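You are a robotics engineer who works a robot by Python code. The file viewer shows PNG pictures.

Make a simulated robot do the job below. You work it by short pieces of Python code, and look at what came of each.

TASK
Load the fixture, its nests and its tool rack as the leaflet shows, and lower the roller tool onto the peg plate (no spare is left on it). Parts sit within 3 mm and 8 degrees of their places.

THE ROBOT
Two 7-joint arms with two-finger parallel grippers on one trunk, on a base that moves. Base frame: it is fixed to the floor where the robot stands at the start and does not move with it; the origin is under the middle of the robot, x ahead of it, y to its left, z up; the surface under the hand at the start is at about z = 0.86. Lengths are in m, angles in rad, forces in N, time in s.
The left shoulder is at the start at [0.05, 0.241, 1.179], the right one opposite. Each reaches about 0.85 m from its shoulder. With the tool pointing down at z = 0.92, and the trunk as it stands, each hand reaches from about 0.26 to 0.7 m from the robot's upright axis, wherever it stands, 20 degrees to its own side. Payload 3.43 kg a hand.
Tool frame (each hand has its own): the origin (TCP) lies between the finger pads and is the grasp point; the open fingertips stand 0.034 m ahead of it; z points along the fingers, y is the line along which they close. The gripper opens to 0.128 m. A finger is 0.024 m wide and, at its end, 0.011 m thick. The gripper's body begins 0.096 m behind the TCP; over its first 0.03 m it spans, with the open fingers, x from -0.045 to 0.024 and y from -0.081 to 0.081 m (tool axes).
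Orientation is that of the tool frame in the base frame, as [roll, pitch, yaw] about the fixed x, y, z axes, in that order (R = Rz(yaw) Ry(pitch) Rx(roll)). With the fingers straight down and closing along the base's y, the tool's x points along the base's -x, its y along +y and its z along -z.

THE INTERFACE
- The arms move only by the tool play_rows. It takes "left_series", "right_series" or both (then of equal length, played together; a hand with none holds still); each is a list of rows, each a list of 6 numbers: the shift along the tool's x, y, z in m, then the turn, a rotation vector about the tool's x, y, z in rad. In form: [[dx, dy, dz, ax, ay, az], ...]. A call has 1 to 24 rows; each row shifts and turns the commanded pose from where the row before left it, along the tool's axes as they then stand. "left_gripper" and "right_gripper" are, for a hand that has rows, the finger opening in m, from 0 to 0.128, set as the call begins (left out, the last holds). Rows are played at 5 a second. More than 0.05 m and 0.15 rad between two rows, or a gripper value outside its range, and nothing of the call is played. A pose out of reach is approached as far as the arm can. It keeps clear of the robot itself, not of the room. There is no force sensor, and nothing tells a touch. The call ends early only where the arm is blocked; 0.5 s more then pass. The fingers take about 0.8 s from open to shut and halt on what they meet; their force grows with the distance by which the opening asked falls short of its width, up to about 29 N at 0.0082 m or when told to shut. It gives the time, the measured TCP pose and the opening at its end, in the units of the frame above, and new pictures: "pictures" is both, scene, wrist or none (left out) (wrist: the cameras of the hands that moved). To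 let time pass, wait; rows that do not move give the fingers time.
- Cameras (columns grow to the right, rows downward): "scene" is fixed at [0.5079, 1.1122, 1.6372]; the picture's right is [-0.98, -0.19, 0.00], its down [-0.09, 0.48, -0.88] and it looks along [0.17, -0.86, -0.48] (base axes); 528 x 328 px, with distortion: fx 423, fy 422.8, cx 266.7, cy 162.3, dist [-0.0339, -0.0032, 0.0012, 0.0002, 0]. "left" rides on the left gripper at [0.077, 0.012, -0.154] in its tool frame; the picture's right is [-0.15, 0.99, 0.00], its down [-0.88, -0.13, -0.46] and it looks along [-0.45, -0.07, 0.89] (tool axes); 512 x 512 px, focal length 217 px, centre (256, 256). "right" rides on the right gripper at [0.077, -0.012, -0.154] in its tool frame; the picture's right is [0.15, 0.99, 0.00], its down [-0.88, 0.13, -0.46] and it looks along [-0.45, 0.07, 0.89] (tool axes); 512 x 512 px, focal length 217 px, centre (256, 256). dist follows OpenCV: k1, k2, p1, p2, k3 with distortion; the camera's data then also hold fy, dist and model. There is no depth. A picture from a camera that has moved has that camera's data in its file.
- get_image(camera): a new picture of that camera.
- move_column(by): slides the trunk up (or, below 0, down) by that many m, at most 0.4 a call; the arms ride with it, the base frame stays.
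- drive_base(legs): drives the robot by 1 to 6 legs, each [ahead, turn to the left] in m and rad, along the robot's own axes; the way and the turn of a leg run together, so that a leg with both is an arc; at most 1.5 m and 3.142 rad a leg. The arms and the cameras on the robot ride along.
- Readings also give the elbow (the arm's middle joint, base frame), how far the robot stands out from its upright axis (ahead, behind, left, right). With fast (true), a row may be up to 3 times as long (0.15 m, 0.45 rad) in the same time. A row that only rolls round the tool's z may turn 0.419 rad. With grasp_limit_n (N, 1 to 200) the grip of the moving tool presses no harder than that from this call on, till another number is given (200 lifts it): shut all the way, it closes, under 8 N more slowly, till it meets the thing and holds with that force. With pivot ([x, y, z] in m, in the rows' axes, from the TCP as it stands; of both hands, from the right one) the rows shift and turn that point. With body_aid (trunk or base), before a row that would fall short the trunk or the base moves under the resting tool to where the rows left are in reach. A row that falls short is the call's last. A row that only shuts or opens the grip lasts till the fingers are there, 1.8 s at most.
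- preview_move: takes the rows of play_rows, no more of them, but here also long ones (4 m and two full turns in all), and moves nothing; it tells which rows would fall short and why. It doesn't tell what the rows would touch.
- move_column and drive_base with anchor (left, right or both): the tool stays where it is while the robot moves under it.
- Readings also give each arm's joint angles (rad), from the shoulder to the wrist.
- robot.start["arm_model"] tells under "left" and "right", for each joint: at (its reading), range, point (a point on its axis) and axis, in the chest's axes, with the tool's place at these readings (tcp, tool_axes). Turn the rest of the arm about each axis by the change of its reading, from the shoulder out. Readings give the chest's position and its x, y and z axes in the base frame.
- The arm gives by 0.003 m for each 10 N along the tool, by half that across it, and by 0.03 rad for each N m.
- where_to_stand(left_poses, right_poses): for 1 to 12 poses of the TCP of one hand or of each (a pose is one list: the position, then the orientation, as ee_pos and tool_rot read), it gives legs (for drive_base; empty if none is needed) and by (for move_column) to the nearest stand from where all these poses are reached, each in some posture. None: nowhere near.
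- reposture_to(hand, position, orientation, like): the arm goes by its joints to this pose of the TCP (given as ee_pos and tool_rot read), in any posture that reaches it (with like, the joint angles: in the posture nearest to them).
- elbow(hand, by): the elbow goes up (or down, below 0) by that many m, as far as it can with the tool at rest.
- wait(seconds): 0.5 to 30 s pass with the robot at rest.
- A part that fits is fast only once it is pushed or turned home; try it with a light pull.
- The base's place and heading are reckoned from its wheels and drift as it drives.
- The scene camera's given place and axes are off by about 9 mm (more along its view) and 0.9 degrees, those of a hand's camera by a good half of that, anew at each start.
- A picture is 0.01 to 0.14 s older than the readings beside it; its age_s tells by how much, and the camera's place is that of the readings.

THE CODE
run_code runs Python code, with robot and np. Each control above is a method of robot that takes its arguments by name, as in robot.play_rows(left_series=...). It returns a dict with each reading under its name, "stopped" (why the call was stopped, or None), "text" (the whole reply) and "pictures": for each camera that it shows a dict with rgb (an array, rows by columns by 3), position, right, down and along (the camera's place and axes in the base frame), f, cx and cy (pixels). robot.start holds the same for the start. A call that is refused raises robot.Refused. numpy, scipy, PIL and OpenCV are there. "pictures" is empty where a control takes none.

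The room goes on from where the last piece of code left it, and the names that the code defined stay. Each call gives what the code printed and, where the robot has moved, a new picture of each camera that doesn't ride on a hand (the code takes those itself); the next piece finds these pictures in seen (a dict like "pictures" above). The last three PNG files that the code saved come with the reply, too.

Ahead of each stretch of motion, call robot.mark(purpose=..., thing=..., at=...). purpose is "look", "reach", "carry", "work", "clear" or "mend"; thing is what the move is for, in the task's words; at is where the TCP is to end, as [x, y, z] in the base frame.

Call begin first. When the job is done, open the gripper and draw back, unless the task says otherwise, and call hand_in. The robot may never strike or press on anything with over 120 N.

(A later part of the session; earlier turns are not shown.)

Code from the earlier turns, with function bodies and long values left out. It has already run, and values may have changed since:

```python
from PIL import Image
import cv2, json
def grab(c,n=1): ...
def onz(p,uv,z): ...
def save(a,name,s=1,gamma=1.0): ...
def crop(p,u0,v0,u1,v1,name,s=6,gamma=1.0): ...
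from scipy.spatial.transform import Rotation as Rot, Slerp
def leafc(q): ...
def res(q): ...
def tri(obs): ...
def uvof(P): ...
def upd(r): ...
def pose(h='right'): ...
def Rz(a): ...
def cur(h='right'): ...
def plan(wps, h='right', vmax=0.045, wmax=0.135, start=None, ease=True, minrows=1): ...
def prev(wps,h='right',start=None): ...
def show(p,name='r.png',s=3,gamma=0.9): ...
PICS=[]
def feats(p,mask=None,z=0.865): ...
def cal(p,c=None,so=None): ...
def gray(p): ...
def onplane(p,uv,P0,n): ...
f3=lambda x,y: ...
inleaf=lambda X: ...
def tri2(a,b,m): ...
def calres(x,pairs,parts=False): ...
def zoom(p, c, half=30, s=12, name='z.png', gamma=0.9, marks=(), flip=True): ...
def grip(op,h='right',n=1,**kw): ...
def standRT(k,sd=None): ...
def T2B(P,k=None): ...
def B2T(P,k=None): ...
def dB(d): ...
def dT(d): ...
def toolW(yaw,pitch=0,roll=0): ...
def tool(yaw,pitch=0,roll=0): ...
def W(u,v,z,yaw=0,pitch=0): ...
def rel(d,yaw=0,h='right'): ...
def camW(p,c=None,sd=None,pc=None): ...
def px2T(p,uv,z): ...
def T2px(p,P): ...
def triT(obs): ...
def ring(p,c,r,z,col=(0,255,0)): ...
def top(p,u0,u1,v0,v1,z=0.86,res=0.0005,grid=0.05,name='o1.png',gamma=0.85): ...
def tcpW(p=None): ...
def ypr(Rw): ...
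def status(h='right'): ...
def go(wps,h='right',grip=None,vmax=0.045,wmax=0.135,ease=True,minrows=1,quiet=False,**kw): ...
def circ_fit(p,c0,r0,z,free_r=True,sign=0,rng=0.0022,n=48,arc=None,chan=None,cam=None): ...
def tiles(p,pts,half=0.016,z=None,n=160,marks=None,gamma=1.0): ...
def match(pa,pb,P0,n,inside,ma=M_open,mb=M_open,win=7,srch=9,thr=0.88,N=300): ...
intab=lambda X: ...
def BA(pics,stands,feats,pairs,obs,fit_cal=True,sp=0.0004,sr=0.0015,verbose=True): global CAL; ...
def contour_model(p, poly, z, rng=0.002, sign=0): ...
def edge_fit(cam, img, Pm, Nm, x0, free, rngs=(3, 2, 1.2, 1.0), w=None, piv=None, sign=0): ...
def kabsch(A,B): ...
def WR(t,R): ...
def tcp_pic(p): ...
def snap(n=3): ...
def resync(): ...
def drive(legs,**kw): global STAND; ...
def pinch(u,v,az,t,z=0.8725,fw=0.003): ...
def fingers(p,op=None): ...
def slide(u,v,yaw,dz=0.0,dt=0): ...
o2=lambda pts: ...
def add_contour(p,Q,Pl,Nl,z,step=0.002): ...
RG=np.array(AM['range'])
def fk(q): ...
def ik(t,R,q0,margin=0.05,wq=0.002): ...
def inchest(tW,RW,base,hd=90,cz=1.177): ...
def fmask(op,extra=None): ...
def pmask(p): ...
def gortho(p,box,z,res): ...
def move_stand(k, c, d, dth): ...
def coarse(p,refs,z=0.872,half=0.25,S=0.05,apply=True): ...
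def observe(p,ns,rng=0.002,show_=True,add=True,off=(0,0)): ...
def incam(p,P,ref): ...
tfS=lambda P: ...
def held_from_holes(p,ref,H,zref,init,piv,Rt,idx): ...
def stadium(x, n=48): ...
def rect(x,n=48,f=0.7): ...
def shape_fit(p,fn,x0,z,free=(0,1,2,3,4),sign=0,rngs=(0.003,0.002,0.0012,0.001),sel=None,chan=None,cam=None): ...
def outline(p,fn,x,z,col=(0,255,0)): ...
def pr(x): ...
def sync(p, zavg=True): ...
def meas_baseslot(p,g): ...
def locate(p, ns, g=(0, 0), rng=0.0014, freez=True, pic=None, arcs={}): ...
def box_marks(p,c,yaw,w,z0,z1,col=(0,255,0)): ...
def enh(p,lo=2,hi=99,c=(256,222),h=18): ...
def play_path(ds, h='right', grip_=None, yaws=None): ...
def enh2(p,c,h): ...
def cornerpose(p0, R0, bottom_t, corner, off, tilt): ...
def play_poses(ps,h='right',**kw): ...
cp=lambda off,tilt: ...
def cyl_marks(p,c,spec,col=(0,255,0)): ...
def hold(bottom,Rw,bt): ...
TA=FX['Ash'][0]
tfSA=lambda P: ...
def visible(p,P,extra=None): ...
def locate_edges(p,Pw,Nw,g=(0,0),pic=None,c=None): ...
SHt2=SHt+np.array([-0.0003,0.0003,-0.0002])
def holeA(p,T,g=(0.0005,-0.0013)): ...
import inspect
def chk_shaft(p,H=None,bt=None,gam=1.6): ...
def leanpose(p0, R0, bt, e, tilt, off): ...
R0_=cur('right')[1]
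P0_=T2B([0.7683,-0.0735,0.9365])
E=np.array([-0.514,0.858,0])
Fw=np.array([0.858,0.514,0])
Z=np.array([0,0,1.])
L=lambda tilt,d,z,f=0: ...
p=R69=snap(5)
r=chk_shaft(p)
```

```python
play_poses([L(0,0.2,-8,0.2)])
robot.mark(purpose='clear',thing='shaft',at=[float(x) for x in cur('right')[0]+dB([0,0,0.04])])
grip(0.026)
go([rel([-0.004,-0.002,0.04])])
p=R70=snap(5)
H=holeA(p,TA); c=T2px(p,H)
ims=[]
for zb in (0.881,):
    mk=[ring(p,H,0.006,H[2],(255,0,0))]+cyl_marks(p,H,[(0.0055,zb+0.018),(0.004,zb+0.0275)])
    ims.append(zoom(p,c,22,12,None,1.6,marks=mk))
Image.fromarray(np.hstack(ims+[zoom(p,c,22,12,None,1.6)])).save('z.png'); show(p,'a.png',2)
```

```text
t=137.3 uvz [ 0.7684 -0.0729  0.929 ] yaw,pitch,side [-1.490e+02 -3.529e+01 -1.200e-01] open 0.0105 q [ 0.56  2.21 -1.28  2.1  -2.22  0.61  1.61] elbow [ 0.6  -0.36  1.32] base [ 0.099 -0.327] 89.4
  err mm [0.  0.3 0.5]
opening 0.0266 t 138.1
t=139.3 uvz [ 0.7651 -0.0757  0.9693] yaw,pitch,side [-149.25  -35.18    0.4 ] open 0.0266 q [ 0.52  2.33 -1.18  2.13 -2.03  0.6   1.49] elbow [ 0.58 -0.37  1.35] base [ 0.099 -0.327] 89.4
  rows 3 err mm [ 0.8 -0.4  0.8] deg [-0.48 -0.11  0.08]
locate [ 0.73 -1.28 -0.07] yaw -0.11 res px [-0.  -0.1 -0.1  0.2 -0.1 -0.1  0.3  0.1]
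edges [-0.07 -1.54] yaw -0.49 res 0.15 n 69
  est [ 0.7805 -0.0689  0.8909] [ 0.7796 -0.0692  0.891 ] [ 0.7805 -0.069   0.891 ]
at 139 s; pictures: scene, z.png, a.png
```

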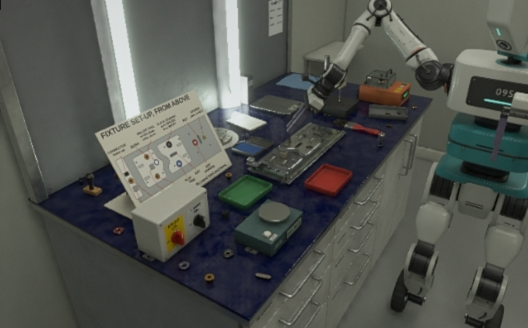

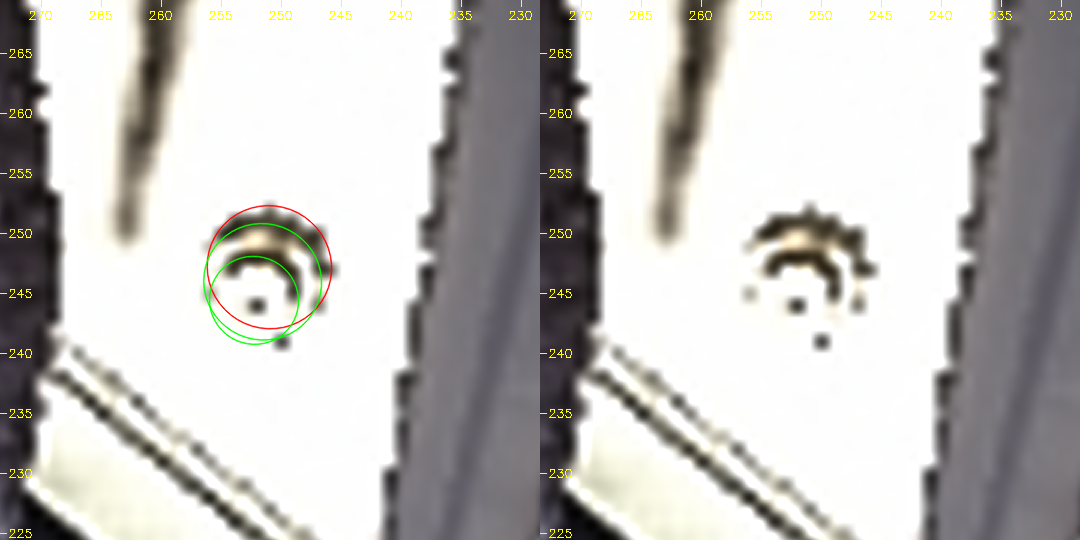

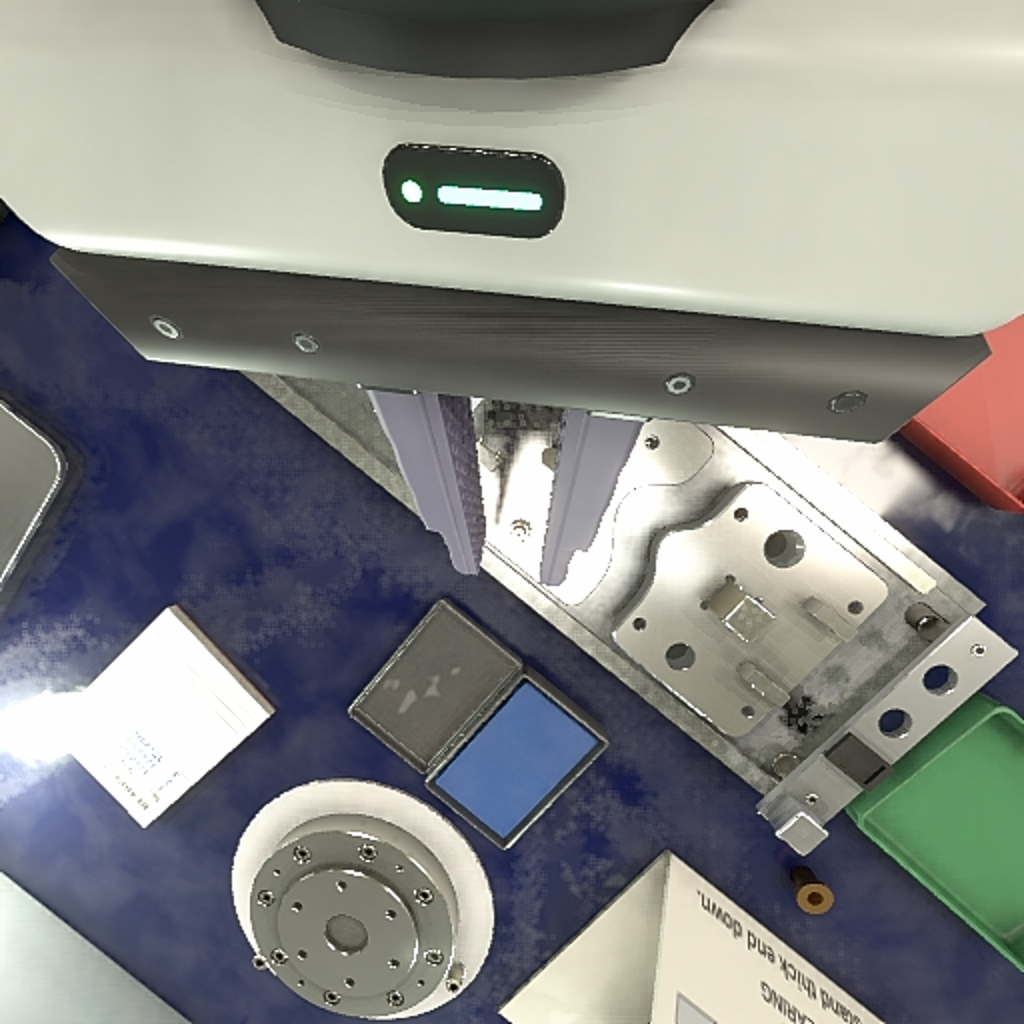

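```python
G=np.array([0.812,0.157,0.905])
ims=[];ids=[]
for p,k in PICS:
    c=T2px(p,G); cam=camW(p); d=np.linalg.norm(cam['position']-G)
    if 15<c[0]<497 and 15<c[1]<290 and np.dot(G-cam['position'],cam['along'])>0:
        ids.append((round(d,3),p['id'] if 'id' in p else -1,cam['position'].round(2).tolist(),c.round().tolist()))
for x in sorted(ids)[:40]: print(x)
```

```text
(np.float64(0.201), 54, [0.82, 0.07, 1.09], [116.0, 115.0])
(np.float64(0.206), 56, [0.81, 0.06, 1.09], [119.0, 117.0])
(np.float64(0.207), 55, [0.81, 0.06, 1.09], [122.0, 119.0])
(np.float64(0.213), 50, [0.81, 0.06, 1.09], [126.0, 119.0])
(np.float64(0.213), 52, [0.81, 0.06, 1.09], [123.0, 120.0])
(np.float64(0.213), 53, [0.81, 0.06, 1.09], [126.0, 121.0])
(np.float64(0.214), 48, [0.81, 0.06, 1.09], [123.0, 118.0])
(np.float64(0.214), 49, [0.81, 0.06, 1.09], [125.0, 120.0])
(np.float64(0.214), 51, [0.81, 0.06, 1.09], [122.0, 118.0])
(np.float64(0.215), 47, [0.81, 0.06, 1.1], [126.0, 118.0])
(np.float64(0.223), 46, [0.81, 0.06, 1.11], [132.0, 127.0])
(np.float64(0.243), 15, [0.74, 0.03, 1.1], [173.0, 290.0])
(np.float64(0.288), 3, [0.72, 0.2, 1.17], [218.0, 78.0])
(np.float64(0.298), 67, [0.72, -0.05, 1.1], [69.0, 38.0])
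(np.float64(0.298), 68, [0.72, -0.05, 1.1], [73.0, 38.0])
(np.float64(0.305), 14, [0.75, -0.01, 1.15], [197.0, 276.0])
(np.float64(0.309), 20, [0.75, 0.01, 1.17], [169.0, 234.0])
(np.float64(0.314), 57, [0.83, -0.01, 1.17], [105.0, 129.0])
(np.float64(0.315), 69, [0.74, -0.08, 1.1], [89.0, 67.0])
(np.float64(0.317), 62, [0.74, -0.08, 1.1], [92.0, 73.0])
(np.float64(0.318), 63, [0.74, -0.08, 1.1], [91.0, 75.0])
(np.float64(0.319), 64, [0.74, -0.08, 1.1], [91.0, 73.0])
(np.float64(0.319), 65, [0.74, -0.08, 1.1], [91.0, 73.0])
(np.float64(0.319), 66, [0.74, -0.08, 1.1], [91.0, 71.0])
(np.float64(0.327), 61, [0.74, -0.08, 1.12], [96.0, 82.0])
(np.float64(0.333), 4, [0.73, 0.27, 1.21], [170.0, 186.0])
(np.float64(0.341), 70, [0.73, -0.08, 1.14], [111.0, 97.0])
(np.float64(0.379), 5, [0.73, -0.05, 1.21], [391.0, 220.0])
(np.float64(0.431), 13, [0.69, 0.09, 1.31], [239.0, 27.0])
(np.float64(0.446), 21, [0.67, 0.05, 1.31], [212.0, 87.0])
at 139 s; pictures: none, as the robot has not moved
```

```python
ims=[]
for i in [54,15,3,67,4,70,20,57]:
    p=PICS[i][0]; c=T2px(p,G); a=zoom(p,c,30,6,None,0.8); cv2.putText(a,str(i),(150,350),0,1,(255,0,0),2); ims.append(a)
Image.fromarray(np.vstack([np.hstack(ims[:4]),np.hstack(ims[4:])])).save('z.png')
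```

```text
at 139 s; pictures: z.png
```

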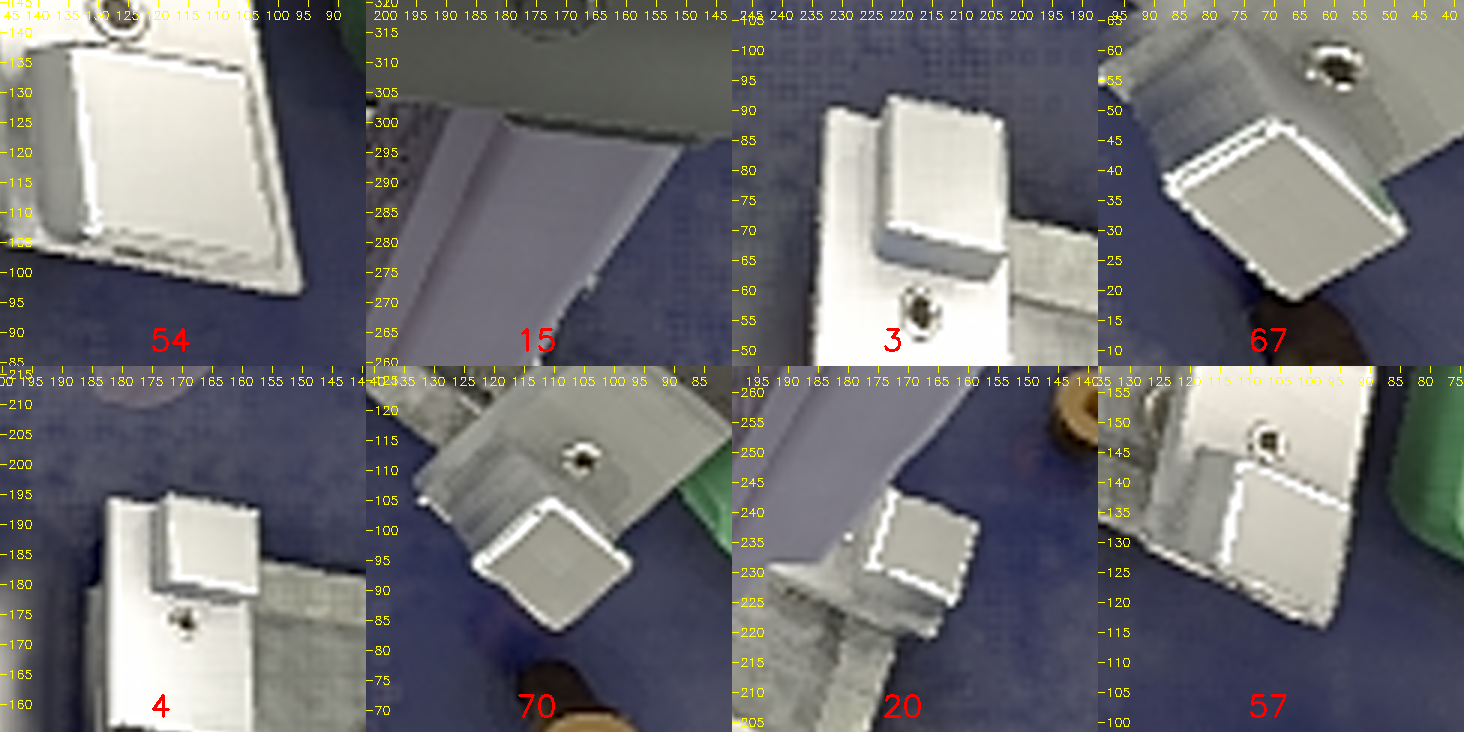

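```python
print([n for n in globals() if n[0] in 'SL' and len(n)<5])
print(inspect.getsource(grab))
s=grab('scene',12)
save(s['rgb'][85:300,20:300],'a.png',5,0.75)
save(s['rgb'][160:260,50:150],'b.png',12,0.7)
```

```text
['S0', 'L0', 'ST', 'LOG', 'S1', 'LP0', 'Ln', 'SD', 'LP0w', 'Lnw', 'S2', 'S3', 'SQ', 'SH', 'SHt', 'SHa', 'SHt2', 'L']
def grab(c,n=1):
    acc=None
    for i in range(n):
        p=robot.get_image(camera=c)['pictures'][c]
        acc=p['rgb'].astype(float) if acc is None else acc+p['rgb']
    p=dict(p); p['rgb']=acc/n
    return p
at 139 s; pictures: a.png, b.png
```

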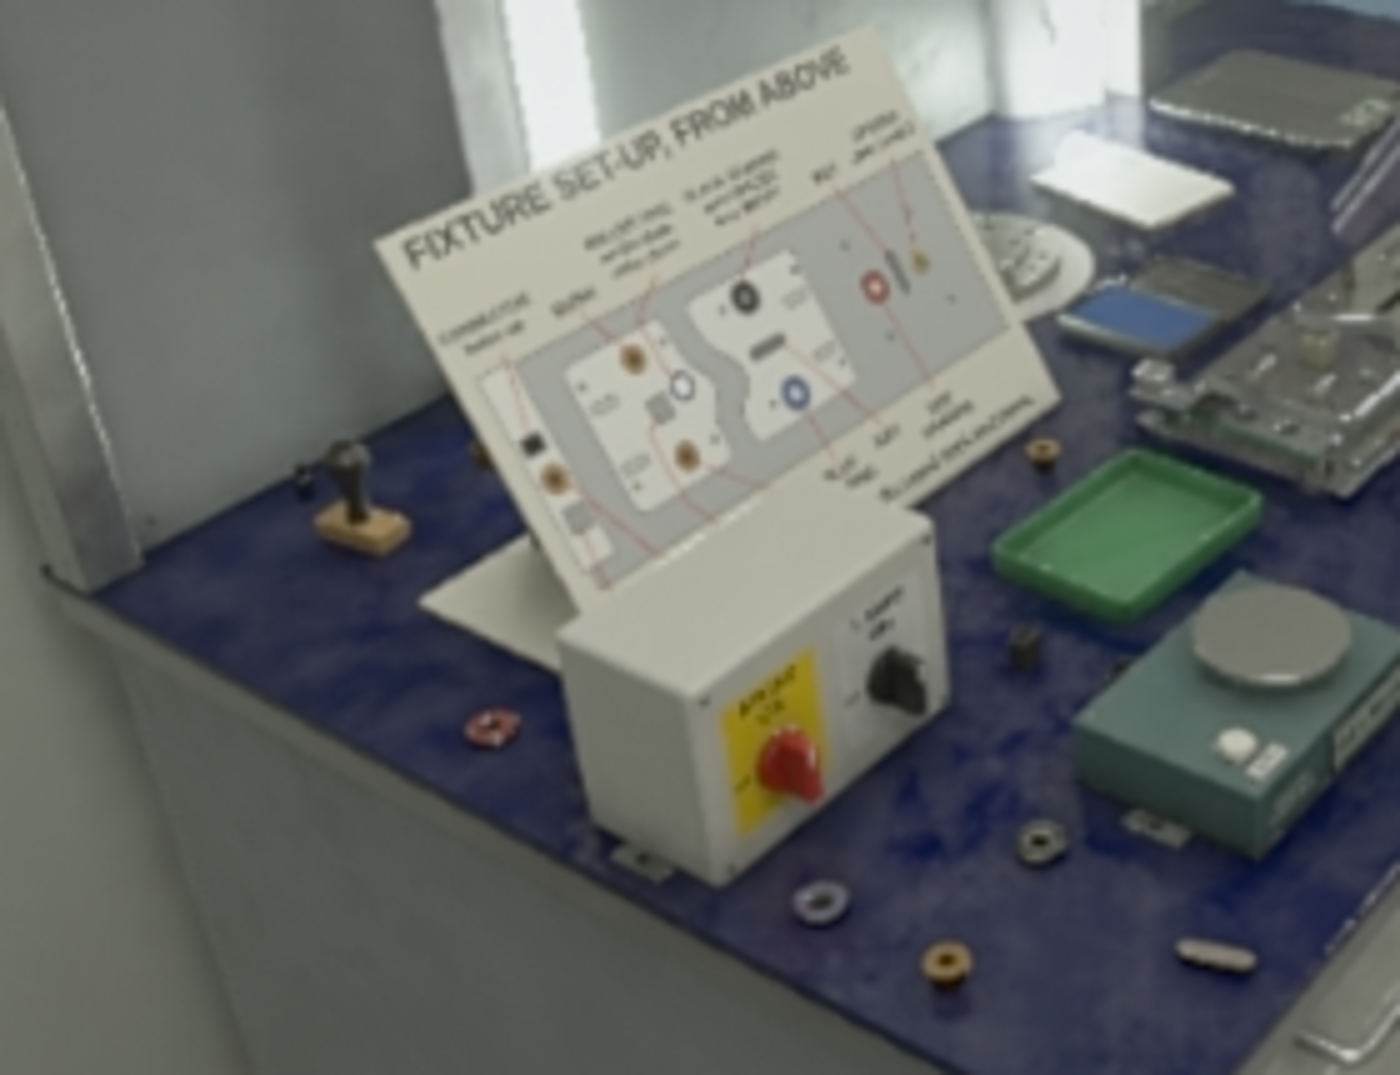

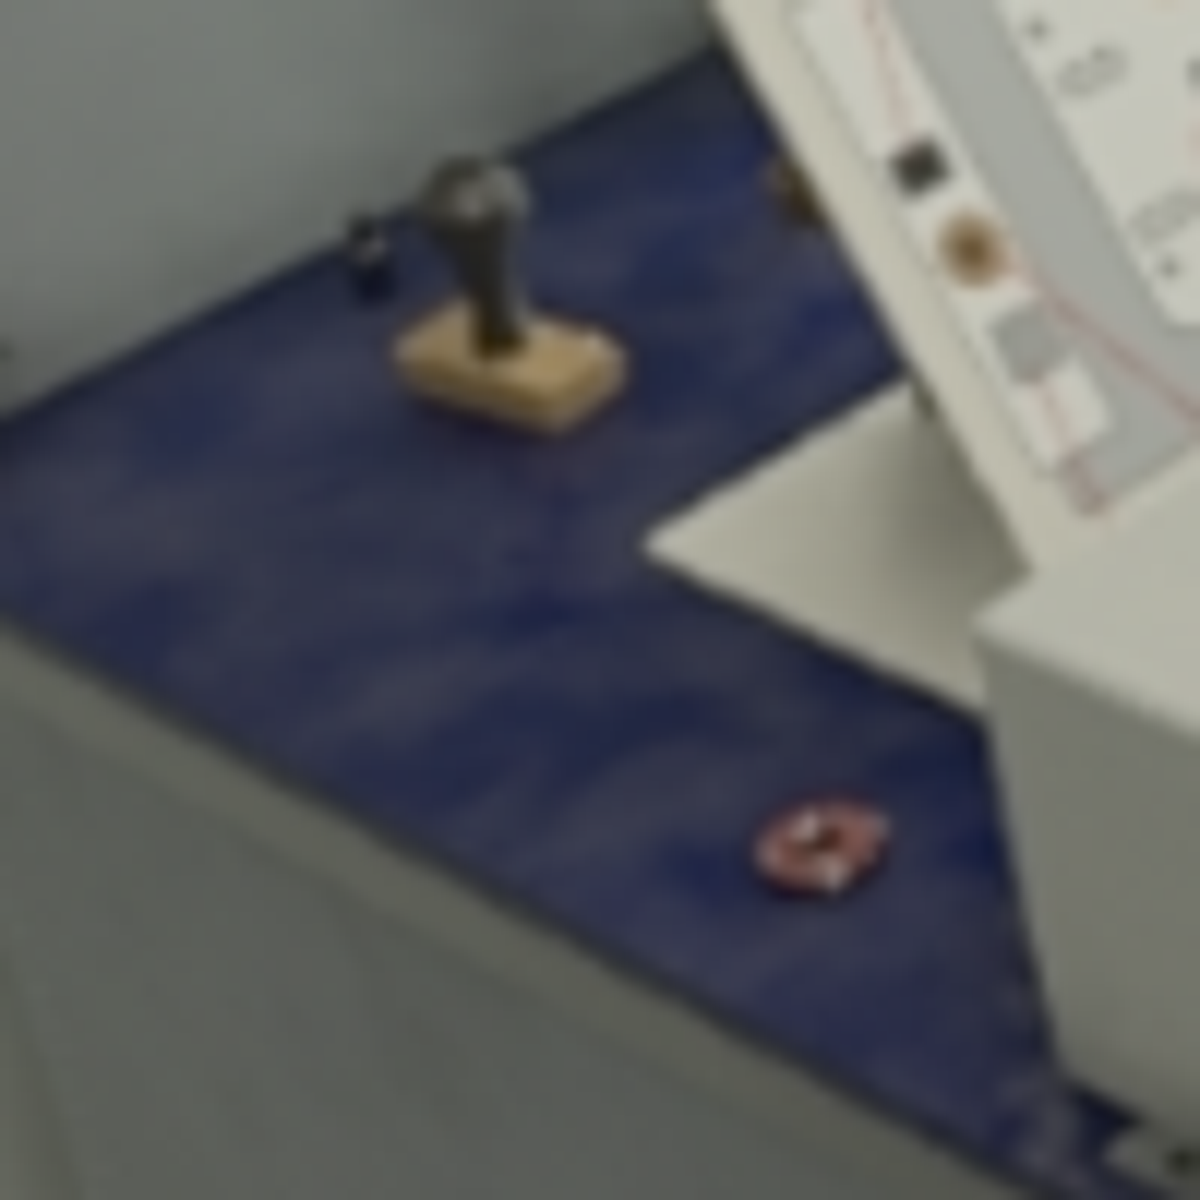

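```python
show(PICS[4][0],'a.png',2.5); show(PICS[22][0],'b.png',2.5); show(PICS[58][0],'c.png',2.5)
for i in (1,2,3,4,21,22,58,59): print(i,camW(PICS[i][0])['position'].round(2),camW(PICS[i][0])['along'].round(2))
```

```text
1 [0.35 0.48 1.23] [-0.07  0.45 -0.89]
2 [0.72 0.32 1.15] [ 0.99  0.09 -0.14]
3 [0.72 0.2  1.17] [ 0.84  0.08 -0.54]
4 [0.73 0.27 1.21] [ 0.5   0.07 -0.86]
21 [0.67 0.05 1.31] [-0.24 -0.12 -0.96]
22 [ 0.67 -0.72  1.31] [-0.24 -0.12 -0.96]
58 [0.91 0.08 1.12] [ 0.15  0.01 -0.99]
59 [0.94 0.1  1.07] [ 0.16  0.01 -0.99]
at 139 s; pictures: a.png, b.png, c.png
```

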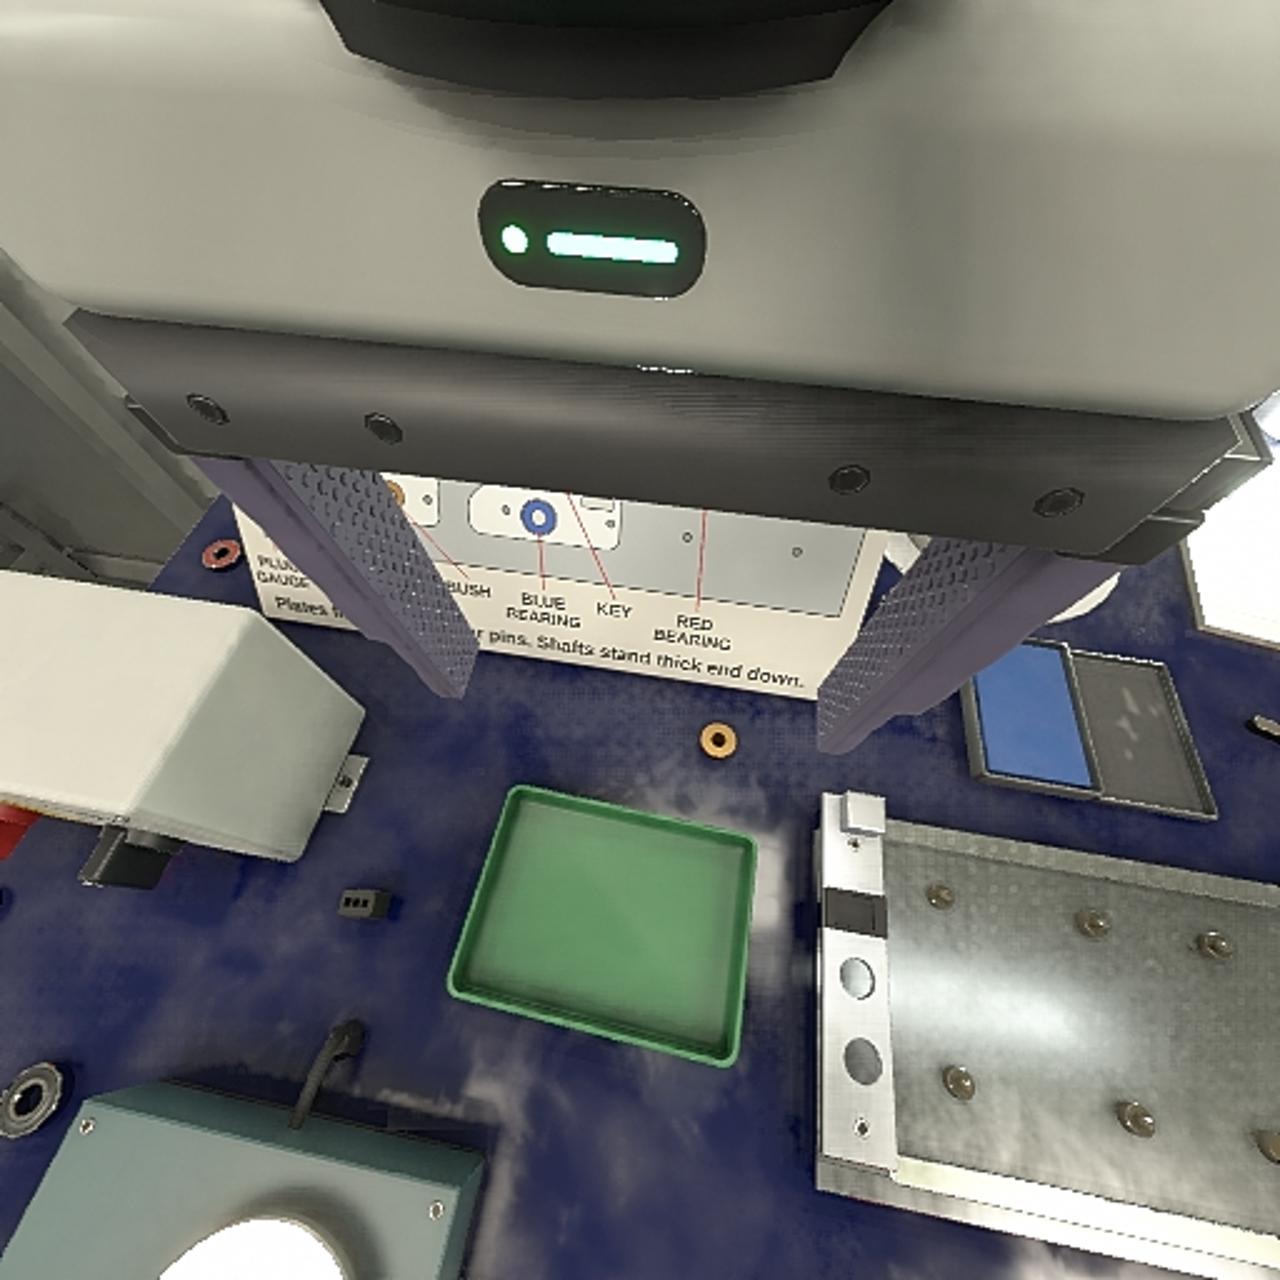

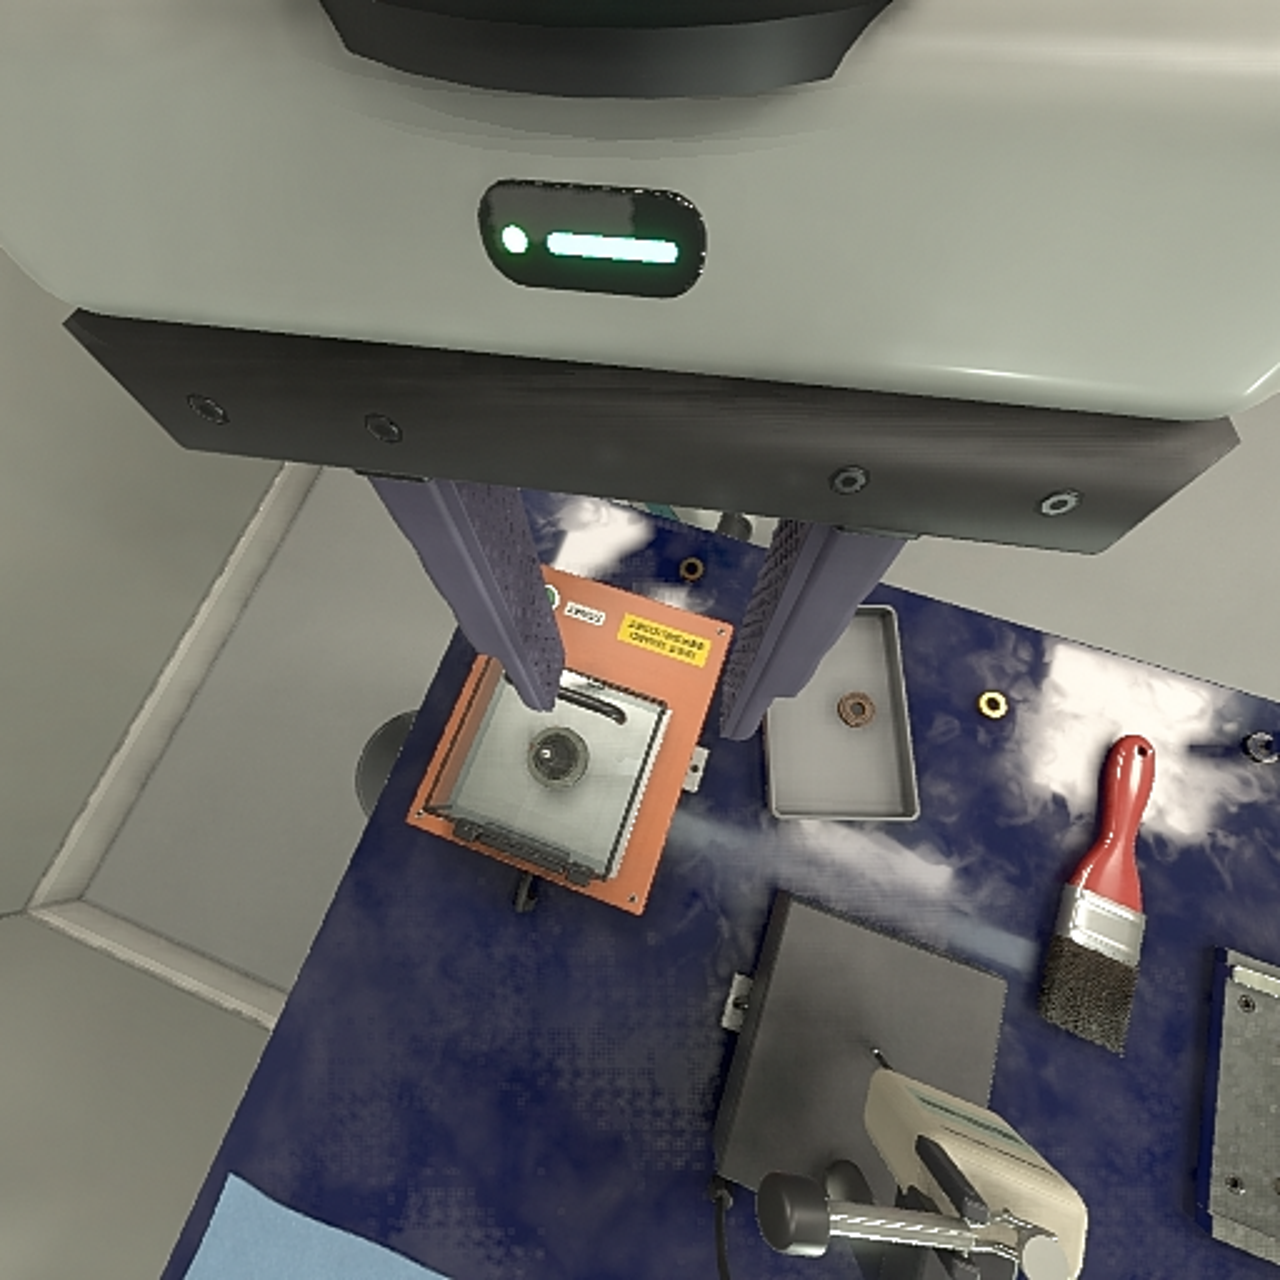

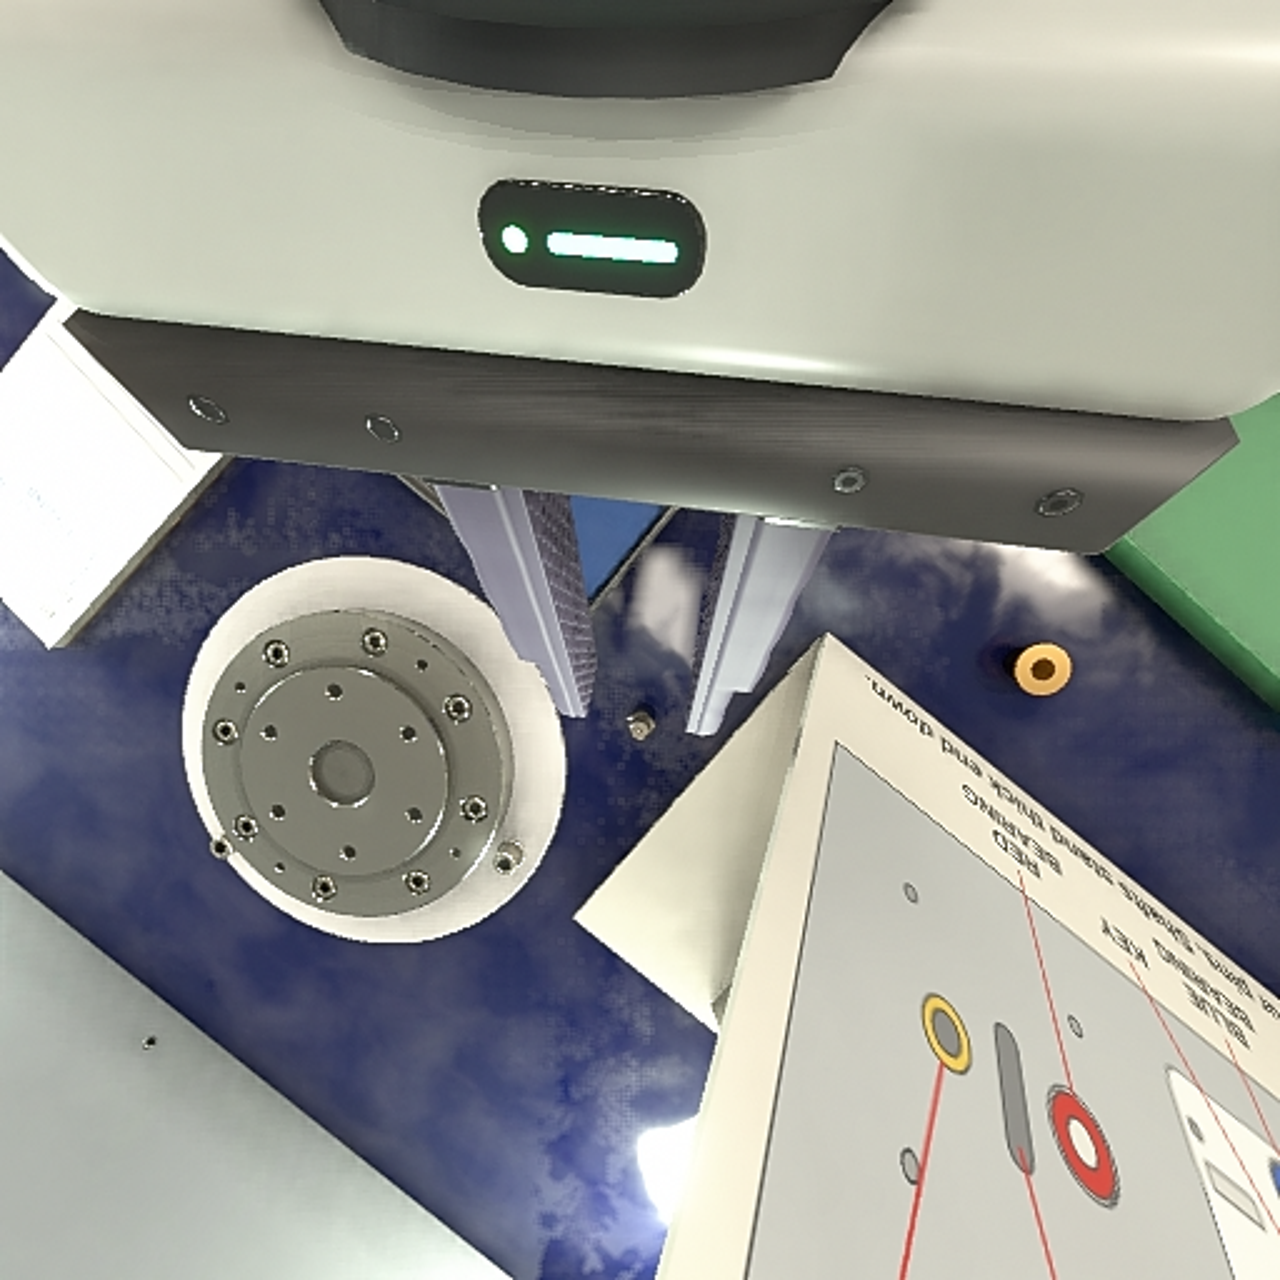

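```python
def pl(P): return [float(x) for x in np.r_[P[0],Rot.from_matrix(P[1]).as_euler('xyz')]]
for yaw in (-180,-140,-90,-220,-270):
  for pit in (0,-15,15):
    g=W(0.515,-0.483,0.897,yaw,pit); h=W(0.78,-0.068,0.93,-150,pit)
    r=robot.where_to_stand(right_poses=[pl(g),pl(h)]); print(yaw,pit,r.get('legs'),r.get('by'))
```

```text
-180 0 [] 0.0
-180 -15 [] 0.0
-180 15 [[0.15, 0.0]] 0.0
-140 0 [] 0.0
-140 -15 [] 0.0
-140 15 [[0.15, 0.0]] 0.0
-90 0 [] 0.0
-90 -15 [] 0.0
-90 15 [[0.15, 0.0]] 0.0
-220 0 [] 0.0
-220 -15 [[0.075, 0.0]] 0.0
-220 15 [[0.15, 0.0]] 0.0
-270 0 [] 0.0
-270 -15 [] 0.0
-270 15 [[0.15, 0.0]] 0.0
at 139 s; pictures: scene
```

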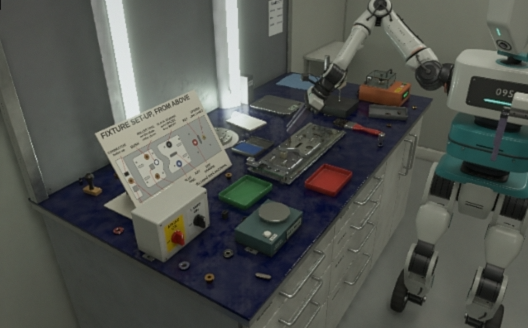

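```python
for yaw,pit in ((-150,0),(-180,0),(-210,0),(-240,0),(-150,-15),(-180,-15),(-120,0)):
    print(yaw,pit); prev([W(0.70,-0.2,1.0,-155,-15),W(0.56,-0.42,0.99,yaw,pit),W(0.515,-0.483,0.95,yaw,pit),W(0.515,-0.483,0.897,yaw,pit)])
print(RG.round(2))
```

```text
-150 0
14 right hand would fall short: row 6, 7, 8, 9, 10, 11, 12, 13, 14 (row 6: joint 2, 6 at its end (1 is at the shoulder); short by 0.038 m and 0.035 rad; another posture of the arm reaches the last pose; with body_aid the robot looks for a place from which the rows are in reach)
-180 0
14 right hand would fall short: row 6, 7, 8, 9, 10, 11, 12, 13, 14 (row 6: joint 2, 6 at its end (1 is at the shoulder); short by 0.036 m and 0.07 rad; another posture of the arm reaches the last pose; with body_aid the robot looks for a place from which the rows are in reach)
-210 0
16 right hand would fall short: row 6, 7, 8, 9, 10, 11, 12, 13, 14, 15, 16 (row 6: joint 2, 6 at its end (1 is at the shoulder); short by 0.013 m and 0.035 rad; another posture of the arm reaches the last pose; with body_aid the robot looks for a place from which the rows are in reach)
-240 0
20 right hand would fall short: row 7, 8, 9, 10, 11, 12, 13, 14, 15, 16, 17, 18, 19, 20 (row 7: joint 2, 6 at its end (1 is at the shoulder); short by 0.019 m and 0.105 rad; another posture of the arm reaches the last pose; with body_aid the robot looks for a place from which the rows are in reach)
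-150 -15
14 right hand would fall short: row 5, 6, 7, 8, 9, 10, 11, 12, 13, 14 (row 5: joint 2, 6 at its end (1 is at the shoulder); short by 0.004 m and 0.0 rad; another posture of the arm reaches the last pose; with body_aid the robot looks for a place from which the rows are in reach)
-180 -15
14 right hand would fall short: row 6, 7, 8, 9, 10, 11, 12, 13, 14 (row 6: joint 2, 6 at its end (1 is at the shoulder); short by 0.045 m and 0.07 rad; another posture of the arm reaches the last pose; with body_aid the robot looks for a place from which the rows are in reach)
-120 0
14 right hand would fall short: row 6, 7, 8, 9, 10, 11, 12, 13, 14 (row 6: joint 2, 6 at its end (1 is at the shoulder); short by 0.039 m and 0.087 rad; another posture of the arm reaches the last pose; with body_aid the robot looks for a place from which the rows are in reach)
[[-1.15  2.97]
 [-0.4   2.57]
 [-2.57  2.57]
 [ 0.03  2.51]
 [-2.86  2.86]
 [-2.01  2.01]
 [-3.    3.  ]]
at 139 s; pictures: scene
```

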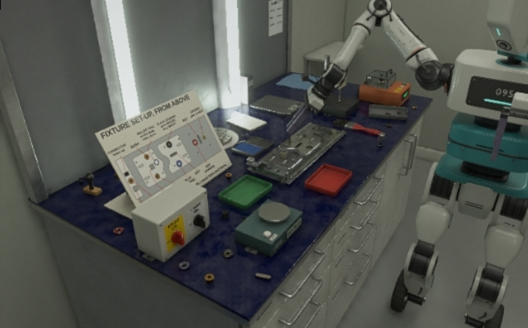

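```python
def pv(wps):
    rows,ps=plan(wps,'right')
    if len(rows)>24:
        k=len(rows)/22; rows,ps=plan(wps,'right',0.045*k,0.135*k,ease=False)
    t=robot.preview_move(right_series=rows)['text']; return 'OK' if 'short' not in t else t[t.find('row'):][:150]
for D in (0.22,0.28,0.34,0.40):
  for yaw,pit in ((-180,0),(-180,-20),(-230,-20),(-270,-20),(-130,-20),(-90,-20)):
    a=pv([W(0.66,-0.483+D+0.08,1.0,(yaw-150)/2,pit),W(0.53,-0.483+D,0.97,yaw,pit),W(0.515,-0.483+D,0.897,yaw,pit)])
    print(D,yaw,pit,a)
  print(D,'place',pv([W(0.77,-0.075+D,0.97,-140,-20),W(0.77,-0.075+D,0.925,-140,-20)]),'|',pv([W(0.77,-0.075+D,0.97,-140,-30),W(0.77,-0.075+D,0.925,-140,-30)]))
```

```text
0.22 -180 0 row 9, 10, 11, 12 (row 9: joint 2, 4, 6 at its end (1 is at the shoulder); short by 0.033 m and 0.052 rad; the last pose is in reach with the trunk mo
0.22 -180 -20 row 6, 7, 8, 9, 10 (row 6: joint 2, 4 at its end (1 is at the shoulder); short by 0.04 m and 0.052 rad; the last pose is in reach with the trunk moved
0.22 -230 -20 row 8, 9, 10, 11, 12, 13, 14 (row 8: joint 4 at its end (1 is at the shoulder); short by 0.012 m and 0.035 rad; the last pose is in reach with the tru
0.22 -270 -20 row 14, 15, 16, 17, 18 (row 14: joint 4 at its end (1 is at the shoulder); short by 0.008 m and 0.035 rad; the last pose is in reach with the trunk mo
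0.22 -130 -20 row 6, 7, 8, 9, 10, 11 (row 6: joint 2, 4, 6 at its end (1 is at the shoulder); short by 0.039 m and 0.035 rad; the last pose is in reach with the tru
0.22 -90 -20 row 6, 7, 8, 9, 10, 11, 12 (row 6: joint 2, 6 at its end (1 is at the shoulder); short by 0.02 m and 0.07 rad; the last pose is in reach with the trun
0.22 place OK | OK
0.28 -180 0 row 9, 10, 11 (row 9: joint 2, 4 at its end (1 is at the shoulder); short by 0.013 m and 0.017 rad; the last pose is in reach with the trunk moved by 
0.28 -180 -20 row 5, 6, 7, 8, 9 (row 5: joint 4 at its end (1 is at the shoulder); short by 0.01 m and 0.017 rad; the last pose is in reach with the trunk moved by 
0.28 -230 -20 row 10, 11, 12, 13 (row 10: joint 4 at its end (1 is at the shoulder); short by 0.033 m and 0.14 rad; the last pose is in reach with the trunk moved b
0.28 -270 -20 row 16, 17, 18 (row 16: joint 2, 7 at its end (1 is at the shoulder); short by 0.018 m and 0.14 rad; another posture of the arm reaches the last pose;
0.28 -130 -20 row 5, 6, 7, 8, 9 (row 5: joint 2, 4 at its end (1 is at the shoulder); short by 0.011 m and 0.017 rad; the last pose is in reach with the trunk moved
0.28 -90 -20 row 8, 9, 10, 11, 12 (row 8: joint 2, 4 at its end (1 is at the shoulder); short by 0.038 m and 0.105 rad; the last pose is in reach with the trunk mo
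0.28 place OK | OK
0.34 -180 0 row 10 (row 10: joint 4 at its end (1 is at the shoulder); short by 0.011 m and 0.017 rad; the last pose is in reach with the trunk moved by 0.05 m; w
0.34 -180 -20 row 6, 7, 8, 9 (row 6: joint 4 at its end (1 is at the shoulder); short by 0.013 m and 0.017 rad; the last pose is in reach with the trunk moved by -0
0.34 -230 -20 row 13, 14 (row 13: joint 2, 4, 7 at its end (1 is at the shoulder); short by 0.023 m and 0.0 rad; another posture of the arm reaches the last pose; w
0.34 -270 -20 row 16, 17, 19 (row 16: joint 2, 7 at its end (1 is at the shoulder); short by 0.017 m and 0.14 rad; another posture of the arm reaches the last pose;
0.34 -130 -20 row 6, 7, 8, 9 (row 6: joint 4 at its end (1 is at the shoulder); short by 0.029 m and 0.017 rad; the last pose is in reach with the trunk moved by -0
0.34 -90 -20 row 8, 9, 10, 11 (row 8: joint 4 at its end (1 is at the shoulder); short by 0.012 m and 0.035 rad; the last pose is in reach with the trunk moved by 
0.34 place OK | OK
0.4 -180 0 OK
0.4 -180 -20 row 8 (row 8: joint 4 at its end (1 is at the shoulder); short by 0.032 m and 0.035 rad; the last pose is in reach with the trunk moved by 0.05 m; wit
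0.4 -230 -20 row 14 (row 14: joint 2, 7 at its end (1 is at the shoulder); short by 0.016 m and 0.017 rad; another posture of the arm reaches the last pose; with b
0.4 -270 -20 row 16, 17, 19 (row 16: joint 2, 7 at its end (1 is at the shoulder); short by 0.014 m and 0.105 rad; another posture of the arm reaches the last pose
0.4 -130 -20 row 7, 8, 9 (row 7: joint 4 at its end (1 is at the shoulder); short by 0.026 m and 0.035 rad; the last pose is in reach with the trunk moved by -0.2 
0.4 -90 -20 row 9, 10 (row 9: joint 4 at its end (1 is at the shoulder); short by 0.01 m and 0.035 rad; the last pose is in reach with the trunk moved by 0.05 m; 
0.4 place row 10, 11 (row 10: the arm is stretched; short by 0.038 m and 0.087 rad; no clear posture reaches the last pose from here; it does with the base 0.2  | row 10, 12 (row 10: the arm is stretched; short by 0.011 m and 0.017 rad; no clear posture reaches the last pose from here; it does with the base 0.1
at 139 s; pictures: scene
```

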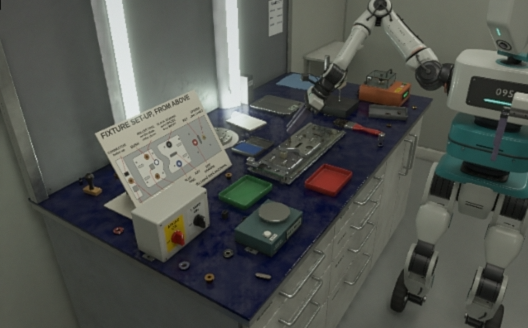

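```python
b0=-0.327
for b in (0.04,0.08,0.12):
  D=b0-b
  for nm,(u,v,z) in dict(Ash=(0.78,-0.068,0.927),Abig=(0.695,-0.067,0.925),slot=(0.738,-0.062,0.925)).items():
    print(b,nm,[ (yaw,pit,pv([W(u,v+D+0.1,1.0,(yaw-150)/2,pit),W(u,v+D,0.97,yaw,pit),W(u,v+D,z,yaw,pit)])[:42]) for yaw,pit in ((-180,0),(-200,-15),(-270,0),(-90,0))])
  for nm,(u,v,z) in dict(blue=(0.70,0.63,0.897),bush2=(0.62,0.62,0.90),key=(0.496,0.566,0.897)).items():
    print(b,nm,[ (yaw,pit,pv([W(u,v+D-0.05,1.0,(yaw-150)/2,pit),W(u,v+D,0.97,yaw,pit),W(u,v+D,z,yaw,pit)])[:42]) for yaw,pit in ((-150,0),(-130,-15))])
```

```text
0.04 Ash [(-180, 0, 'row 9, 10 (row 9: joint 2, 6 at its end (1'), (-200, -15, 'row 7, 8, 9, 10, 11, 12 (row 7: joint 2, 6'), (-270, 0, 'row 15, 16, 18, 19, 20 (row 15: joint 2, 6'), (-90, 0, 'row 10, 11, 12 (row 10: joint 2, 6 at its ')]
0.04 Abig [(-180, 0, 'row 7, 8, 9, 10, 11, 12 (row 7: joint 2, 6'), (-200, -15, 'row 5, 6, 7, 8, 9, 10, 11, 12 (row 5: join'), (-270, 0, 'row 8, 9, 10, 11, 12, 13, 14, 15, 17, 19, '), (-90, 0, 'row 6, 7, 8, 9, 10, 11, 12, 13 (row 6: joi')]
0.04 slot [(-180, 0, 'row 7, 8, 9, 10 (row 7: joint 2, 6 at its '), (-200, -15, 'row 6, 7, 8, 9, 10, 11, 12 (row 6: joint 2'), (-270, 0, 'row 11, 12, 13, 14, 15, 17, 19, 20 (row 11'), (-90, 0, 'row 8, 9, 10, 11, 12, 13 (row 8: joint 2, ')]
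0.04 blue [(-150, 0, 'row 8, 9, 10, 11, 12 (row 8: joint 1 at it'), (-130, -15, 'OK')]
0.04 bush2 [(-150, 0, 'OK'), (-130, -15, 'OK')]
0.04 key [(-150, 0, 'OK'), (-130, -15, 'OK')]
0.08 Ash [(-180, 0, 'row 9, 10, 11 (row 9: joint 2, 6 at its en'), (-200, -15, 'row 7, 8, 9, 10, 11, 12, 13 (row 7: joint '), (-270, 0, 'row 13, 14, 16, 19 (row 13: joint 2, 6 at '), (-90, 0, 'row 10, 11, 12, 13 (row 10: joint 2, 6 at ')]
0.08 Abig [(-180, 0, 'row 6, 7, 8, 9, 10, 11, 12 (row 6: joint 2'), (-200, -15, 'row 4, 5, 6, 7, 8, 9, 10, 11, 12, 13 (row '), (-270, 0, 'row 6, 7, 8, 9, 11, 12, 13, 14, 18, 19, 20'), (-90, 0, 'row 5, 6, 7, 8, 9, 10, 11, 12, 13, 14 (row')]
0.08 slot [(-180, 0, 'row 7, 8, 9, 10, 11, 12 (row 7: joint 2, 6'), (-200, -15, 'row 5, 6, 7, 8, 9, 10, 11, 12, 13 (row 5: '), (-270, 0, 'row 8, 9, 11, 12, 13, 14, 17, 19, 20 (row '), (-90, 0, 'row 7, 8, 9, 10, 11, 12, 13, 14 (row 7: jo')]
0.08 blue [(-150, 0, 'OK'), (-130, -15, 'OK')]
0.08 bush2 [(-150, 0, 'OK'), (-130, -15, 'OK')]
0.08 key [(-150, 0, 'OK'), (-130, -15, 'OK')]
0.12 Ash [(-180, 0, 'row 9, 10, 11, 12 (row 9: joint 2, 6 at it'), (-200, -15, 'row 6, 7, 8, 9, 10, 11, 12, 13, 14 (row 6:'), (-270, 0, 'row 9, 12, 14 (row 9: joint 2, 6 at its en'), (-90, 0, 'row 9, 10, 11, 12, 13 (row 9: joint 2, 6 a')]
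0.12 Abig [(-180, 0, 'row 5, 6, 7, 8, 9, 10, 11, 12, 13 (row 5: '), (-200, -15, 'row 4, 5, 6, 7, 8, 9, 10, 11, 12, 13, 14 ('), (-270, 0, 'row 5, 6, 7, 8, 11, 12, 13, 15, 19, 20 (ro'), (-90, 0, 'row 5, 6, 7, 8, 9, 10, 11, 12, 13, 14, 15 ')]
0.12 slot [(-180, 0, 'row 6, 7, 8, 9, 10, 11, 12 (row 6: joint 2'), (-200, -15, 'row 5, 6, 7, 8, 9, 10, 11, 12, 13, 14 (row'), (-270, 0, 'row 6, 7, 8, 11, 12, 13, 15, 19 (row 6: jo'), (-90, 0, 'row 6, 7, 8, 9, 10, 11, 12, 13, 14 (row 6:')]
0.12 blue [(-150, 0, 'OK'), (-130, -15, 'OK')]
0.12 bush2 [(-150, 0, 'OK'), (-130, -15, 'OK')]
0.12 key [(-150, 0, 'OK'), (-130, -15, 'OK')]
at 139 s; pictures: scene
```

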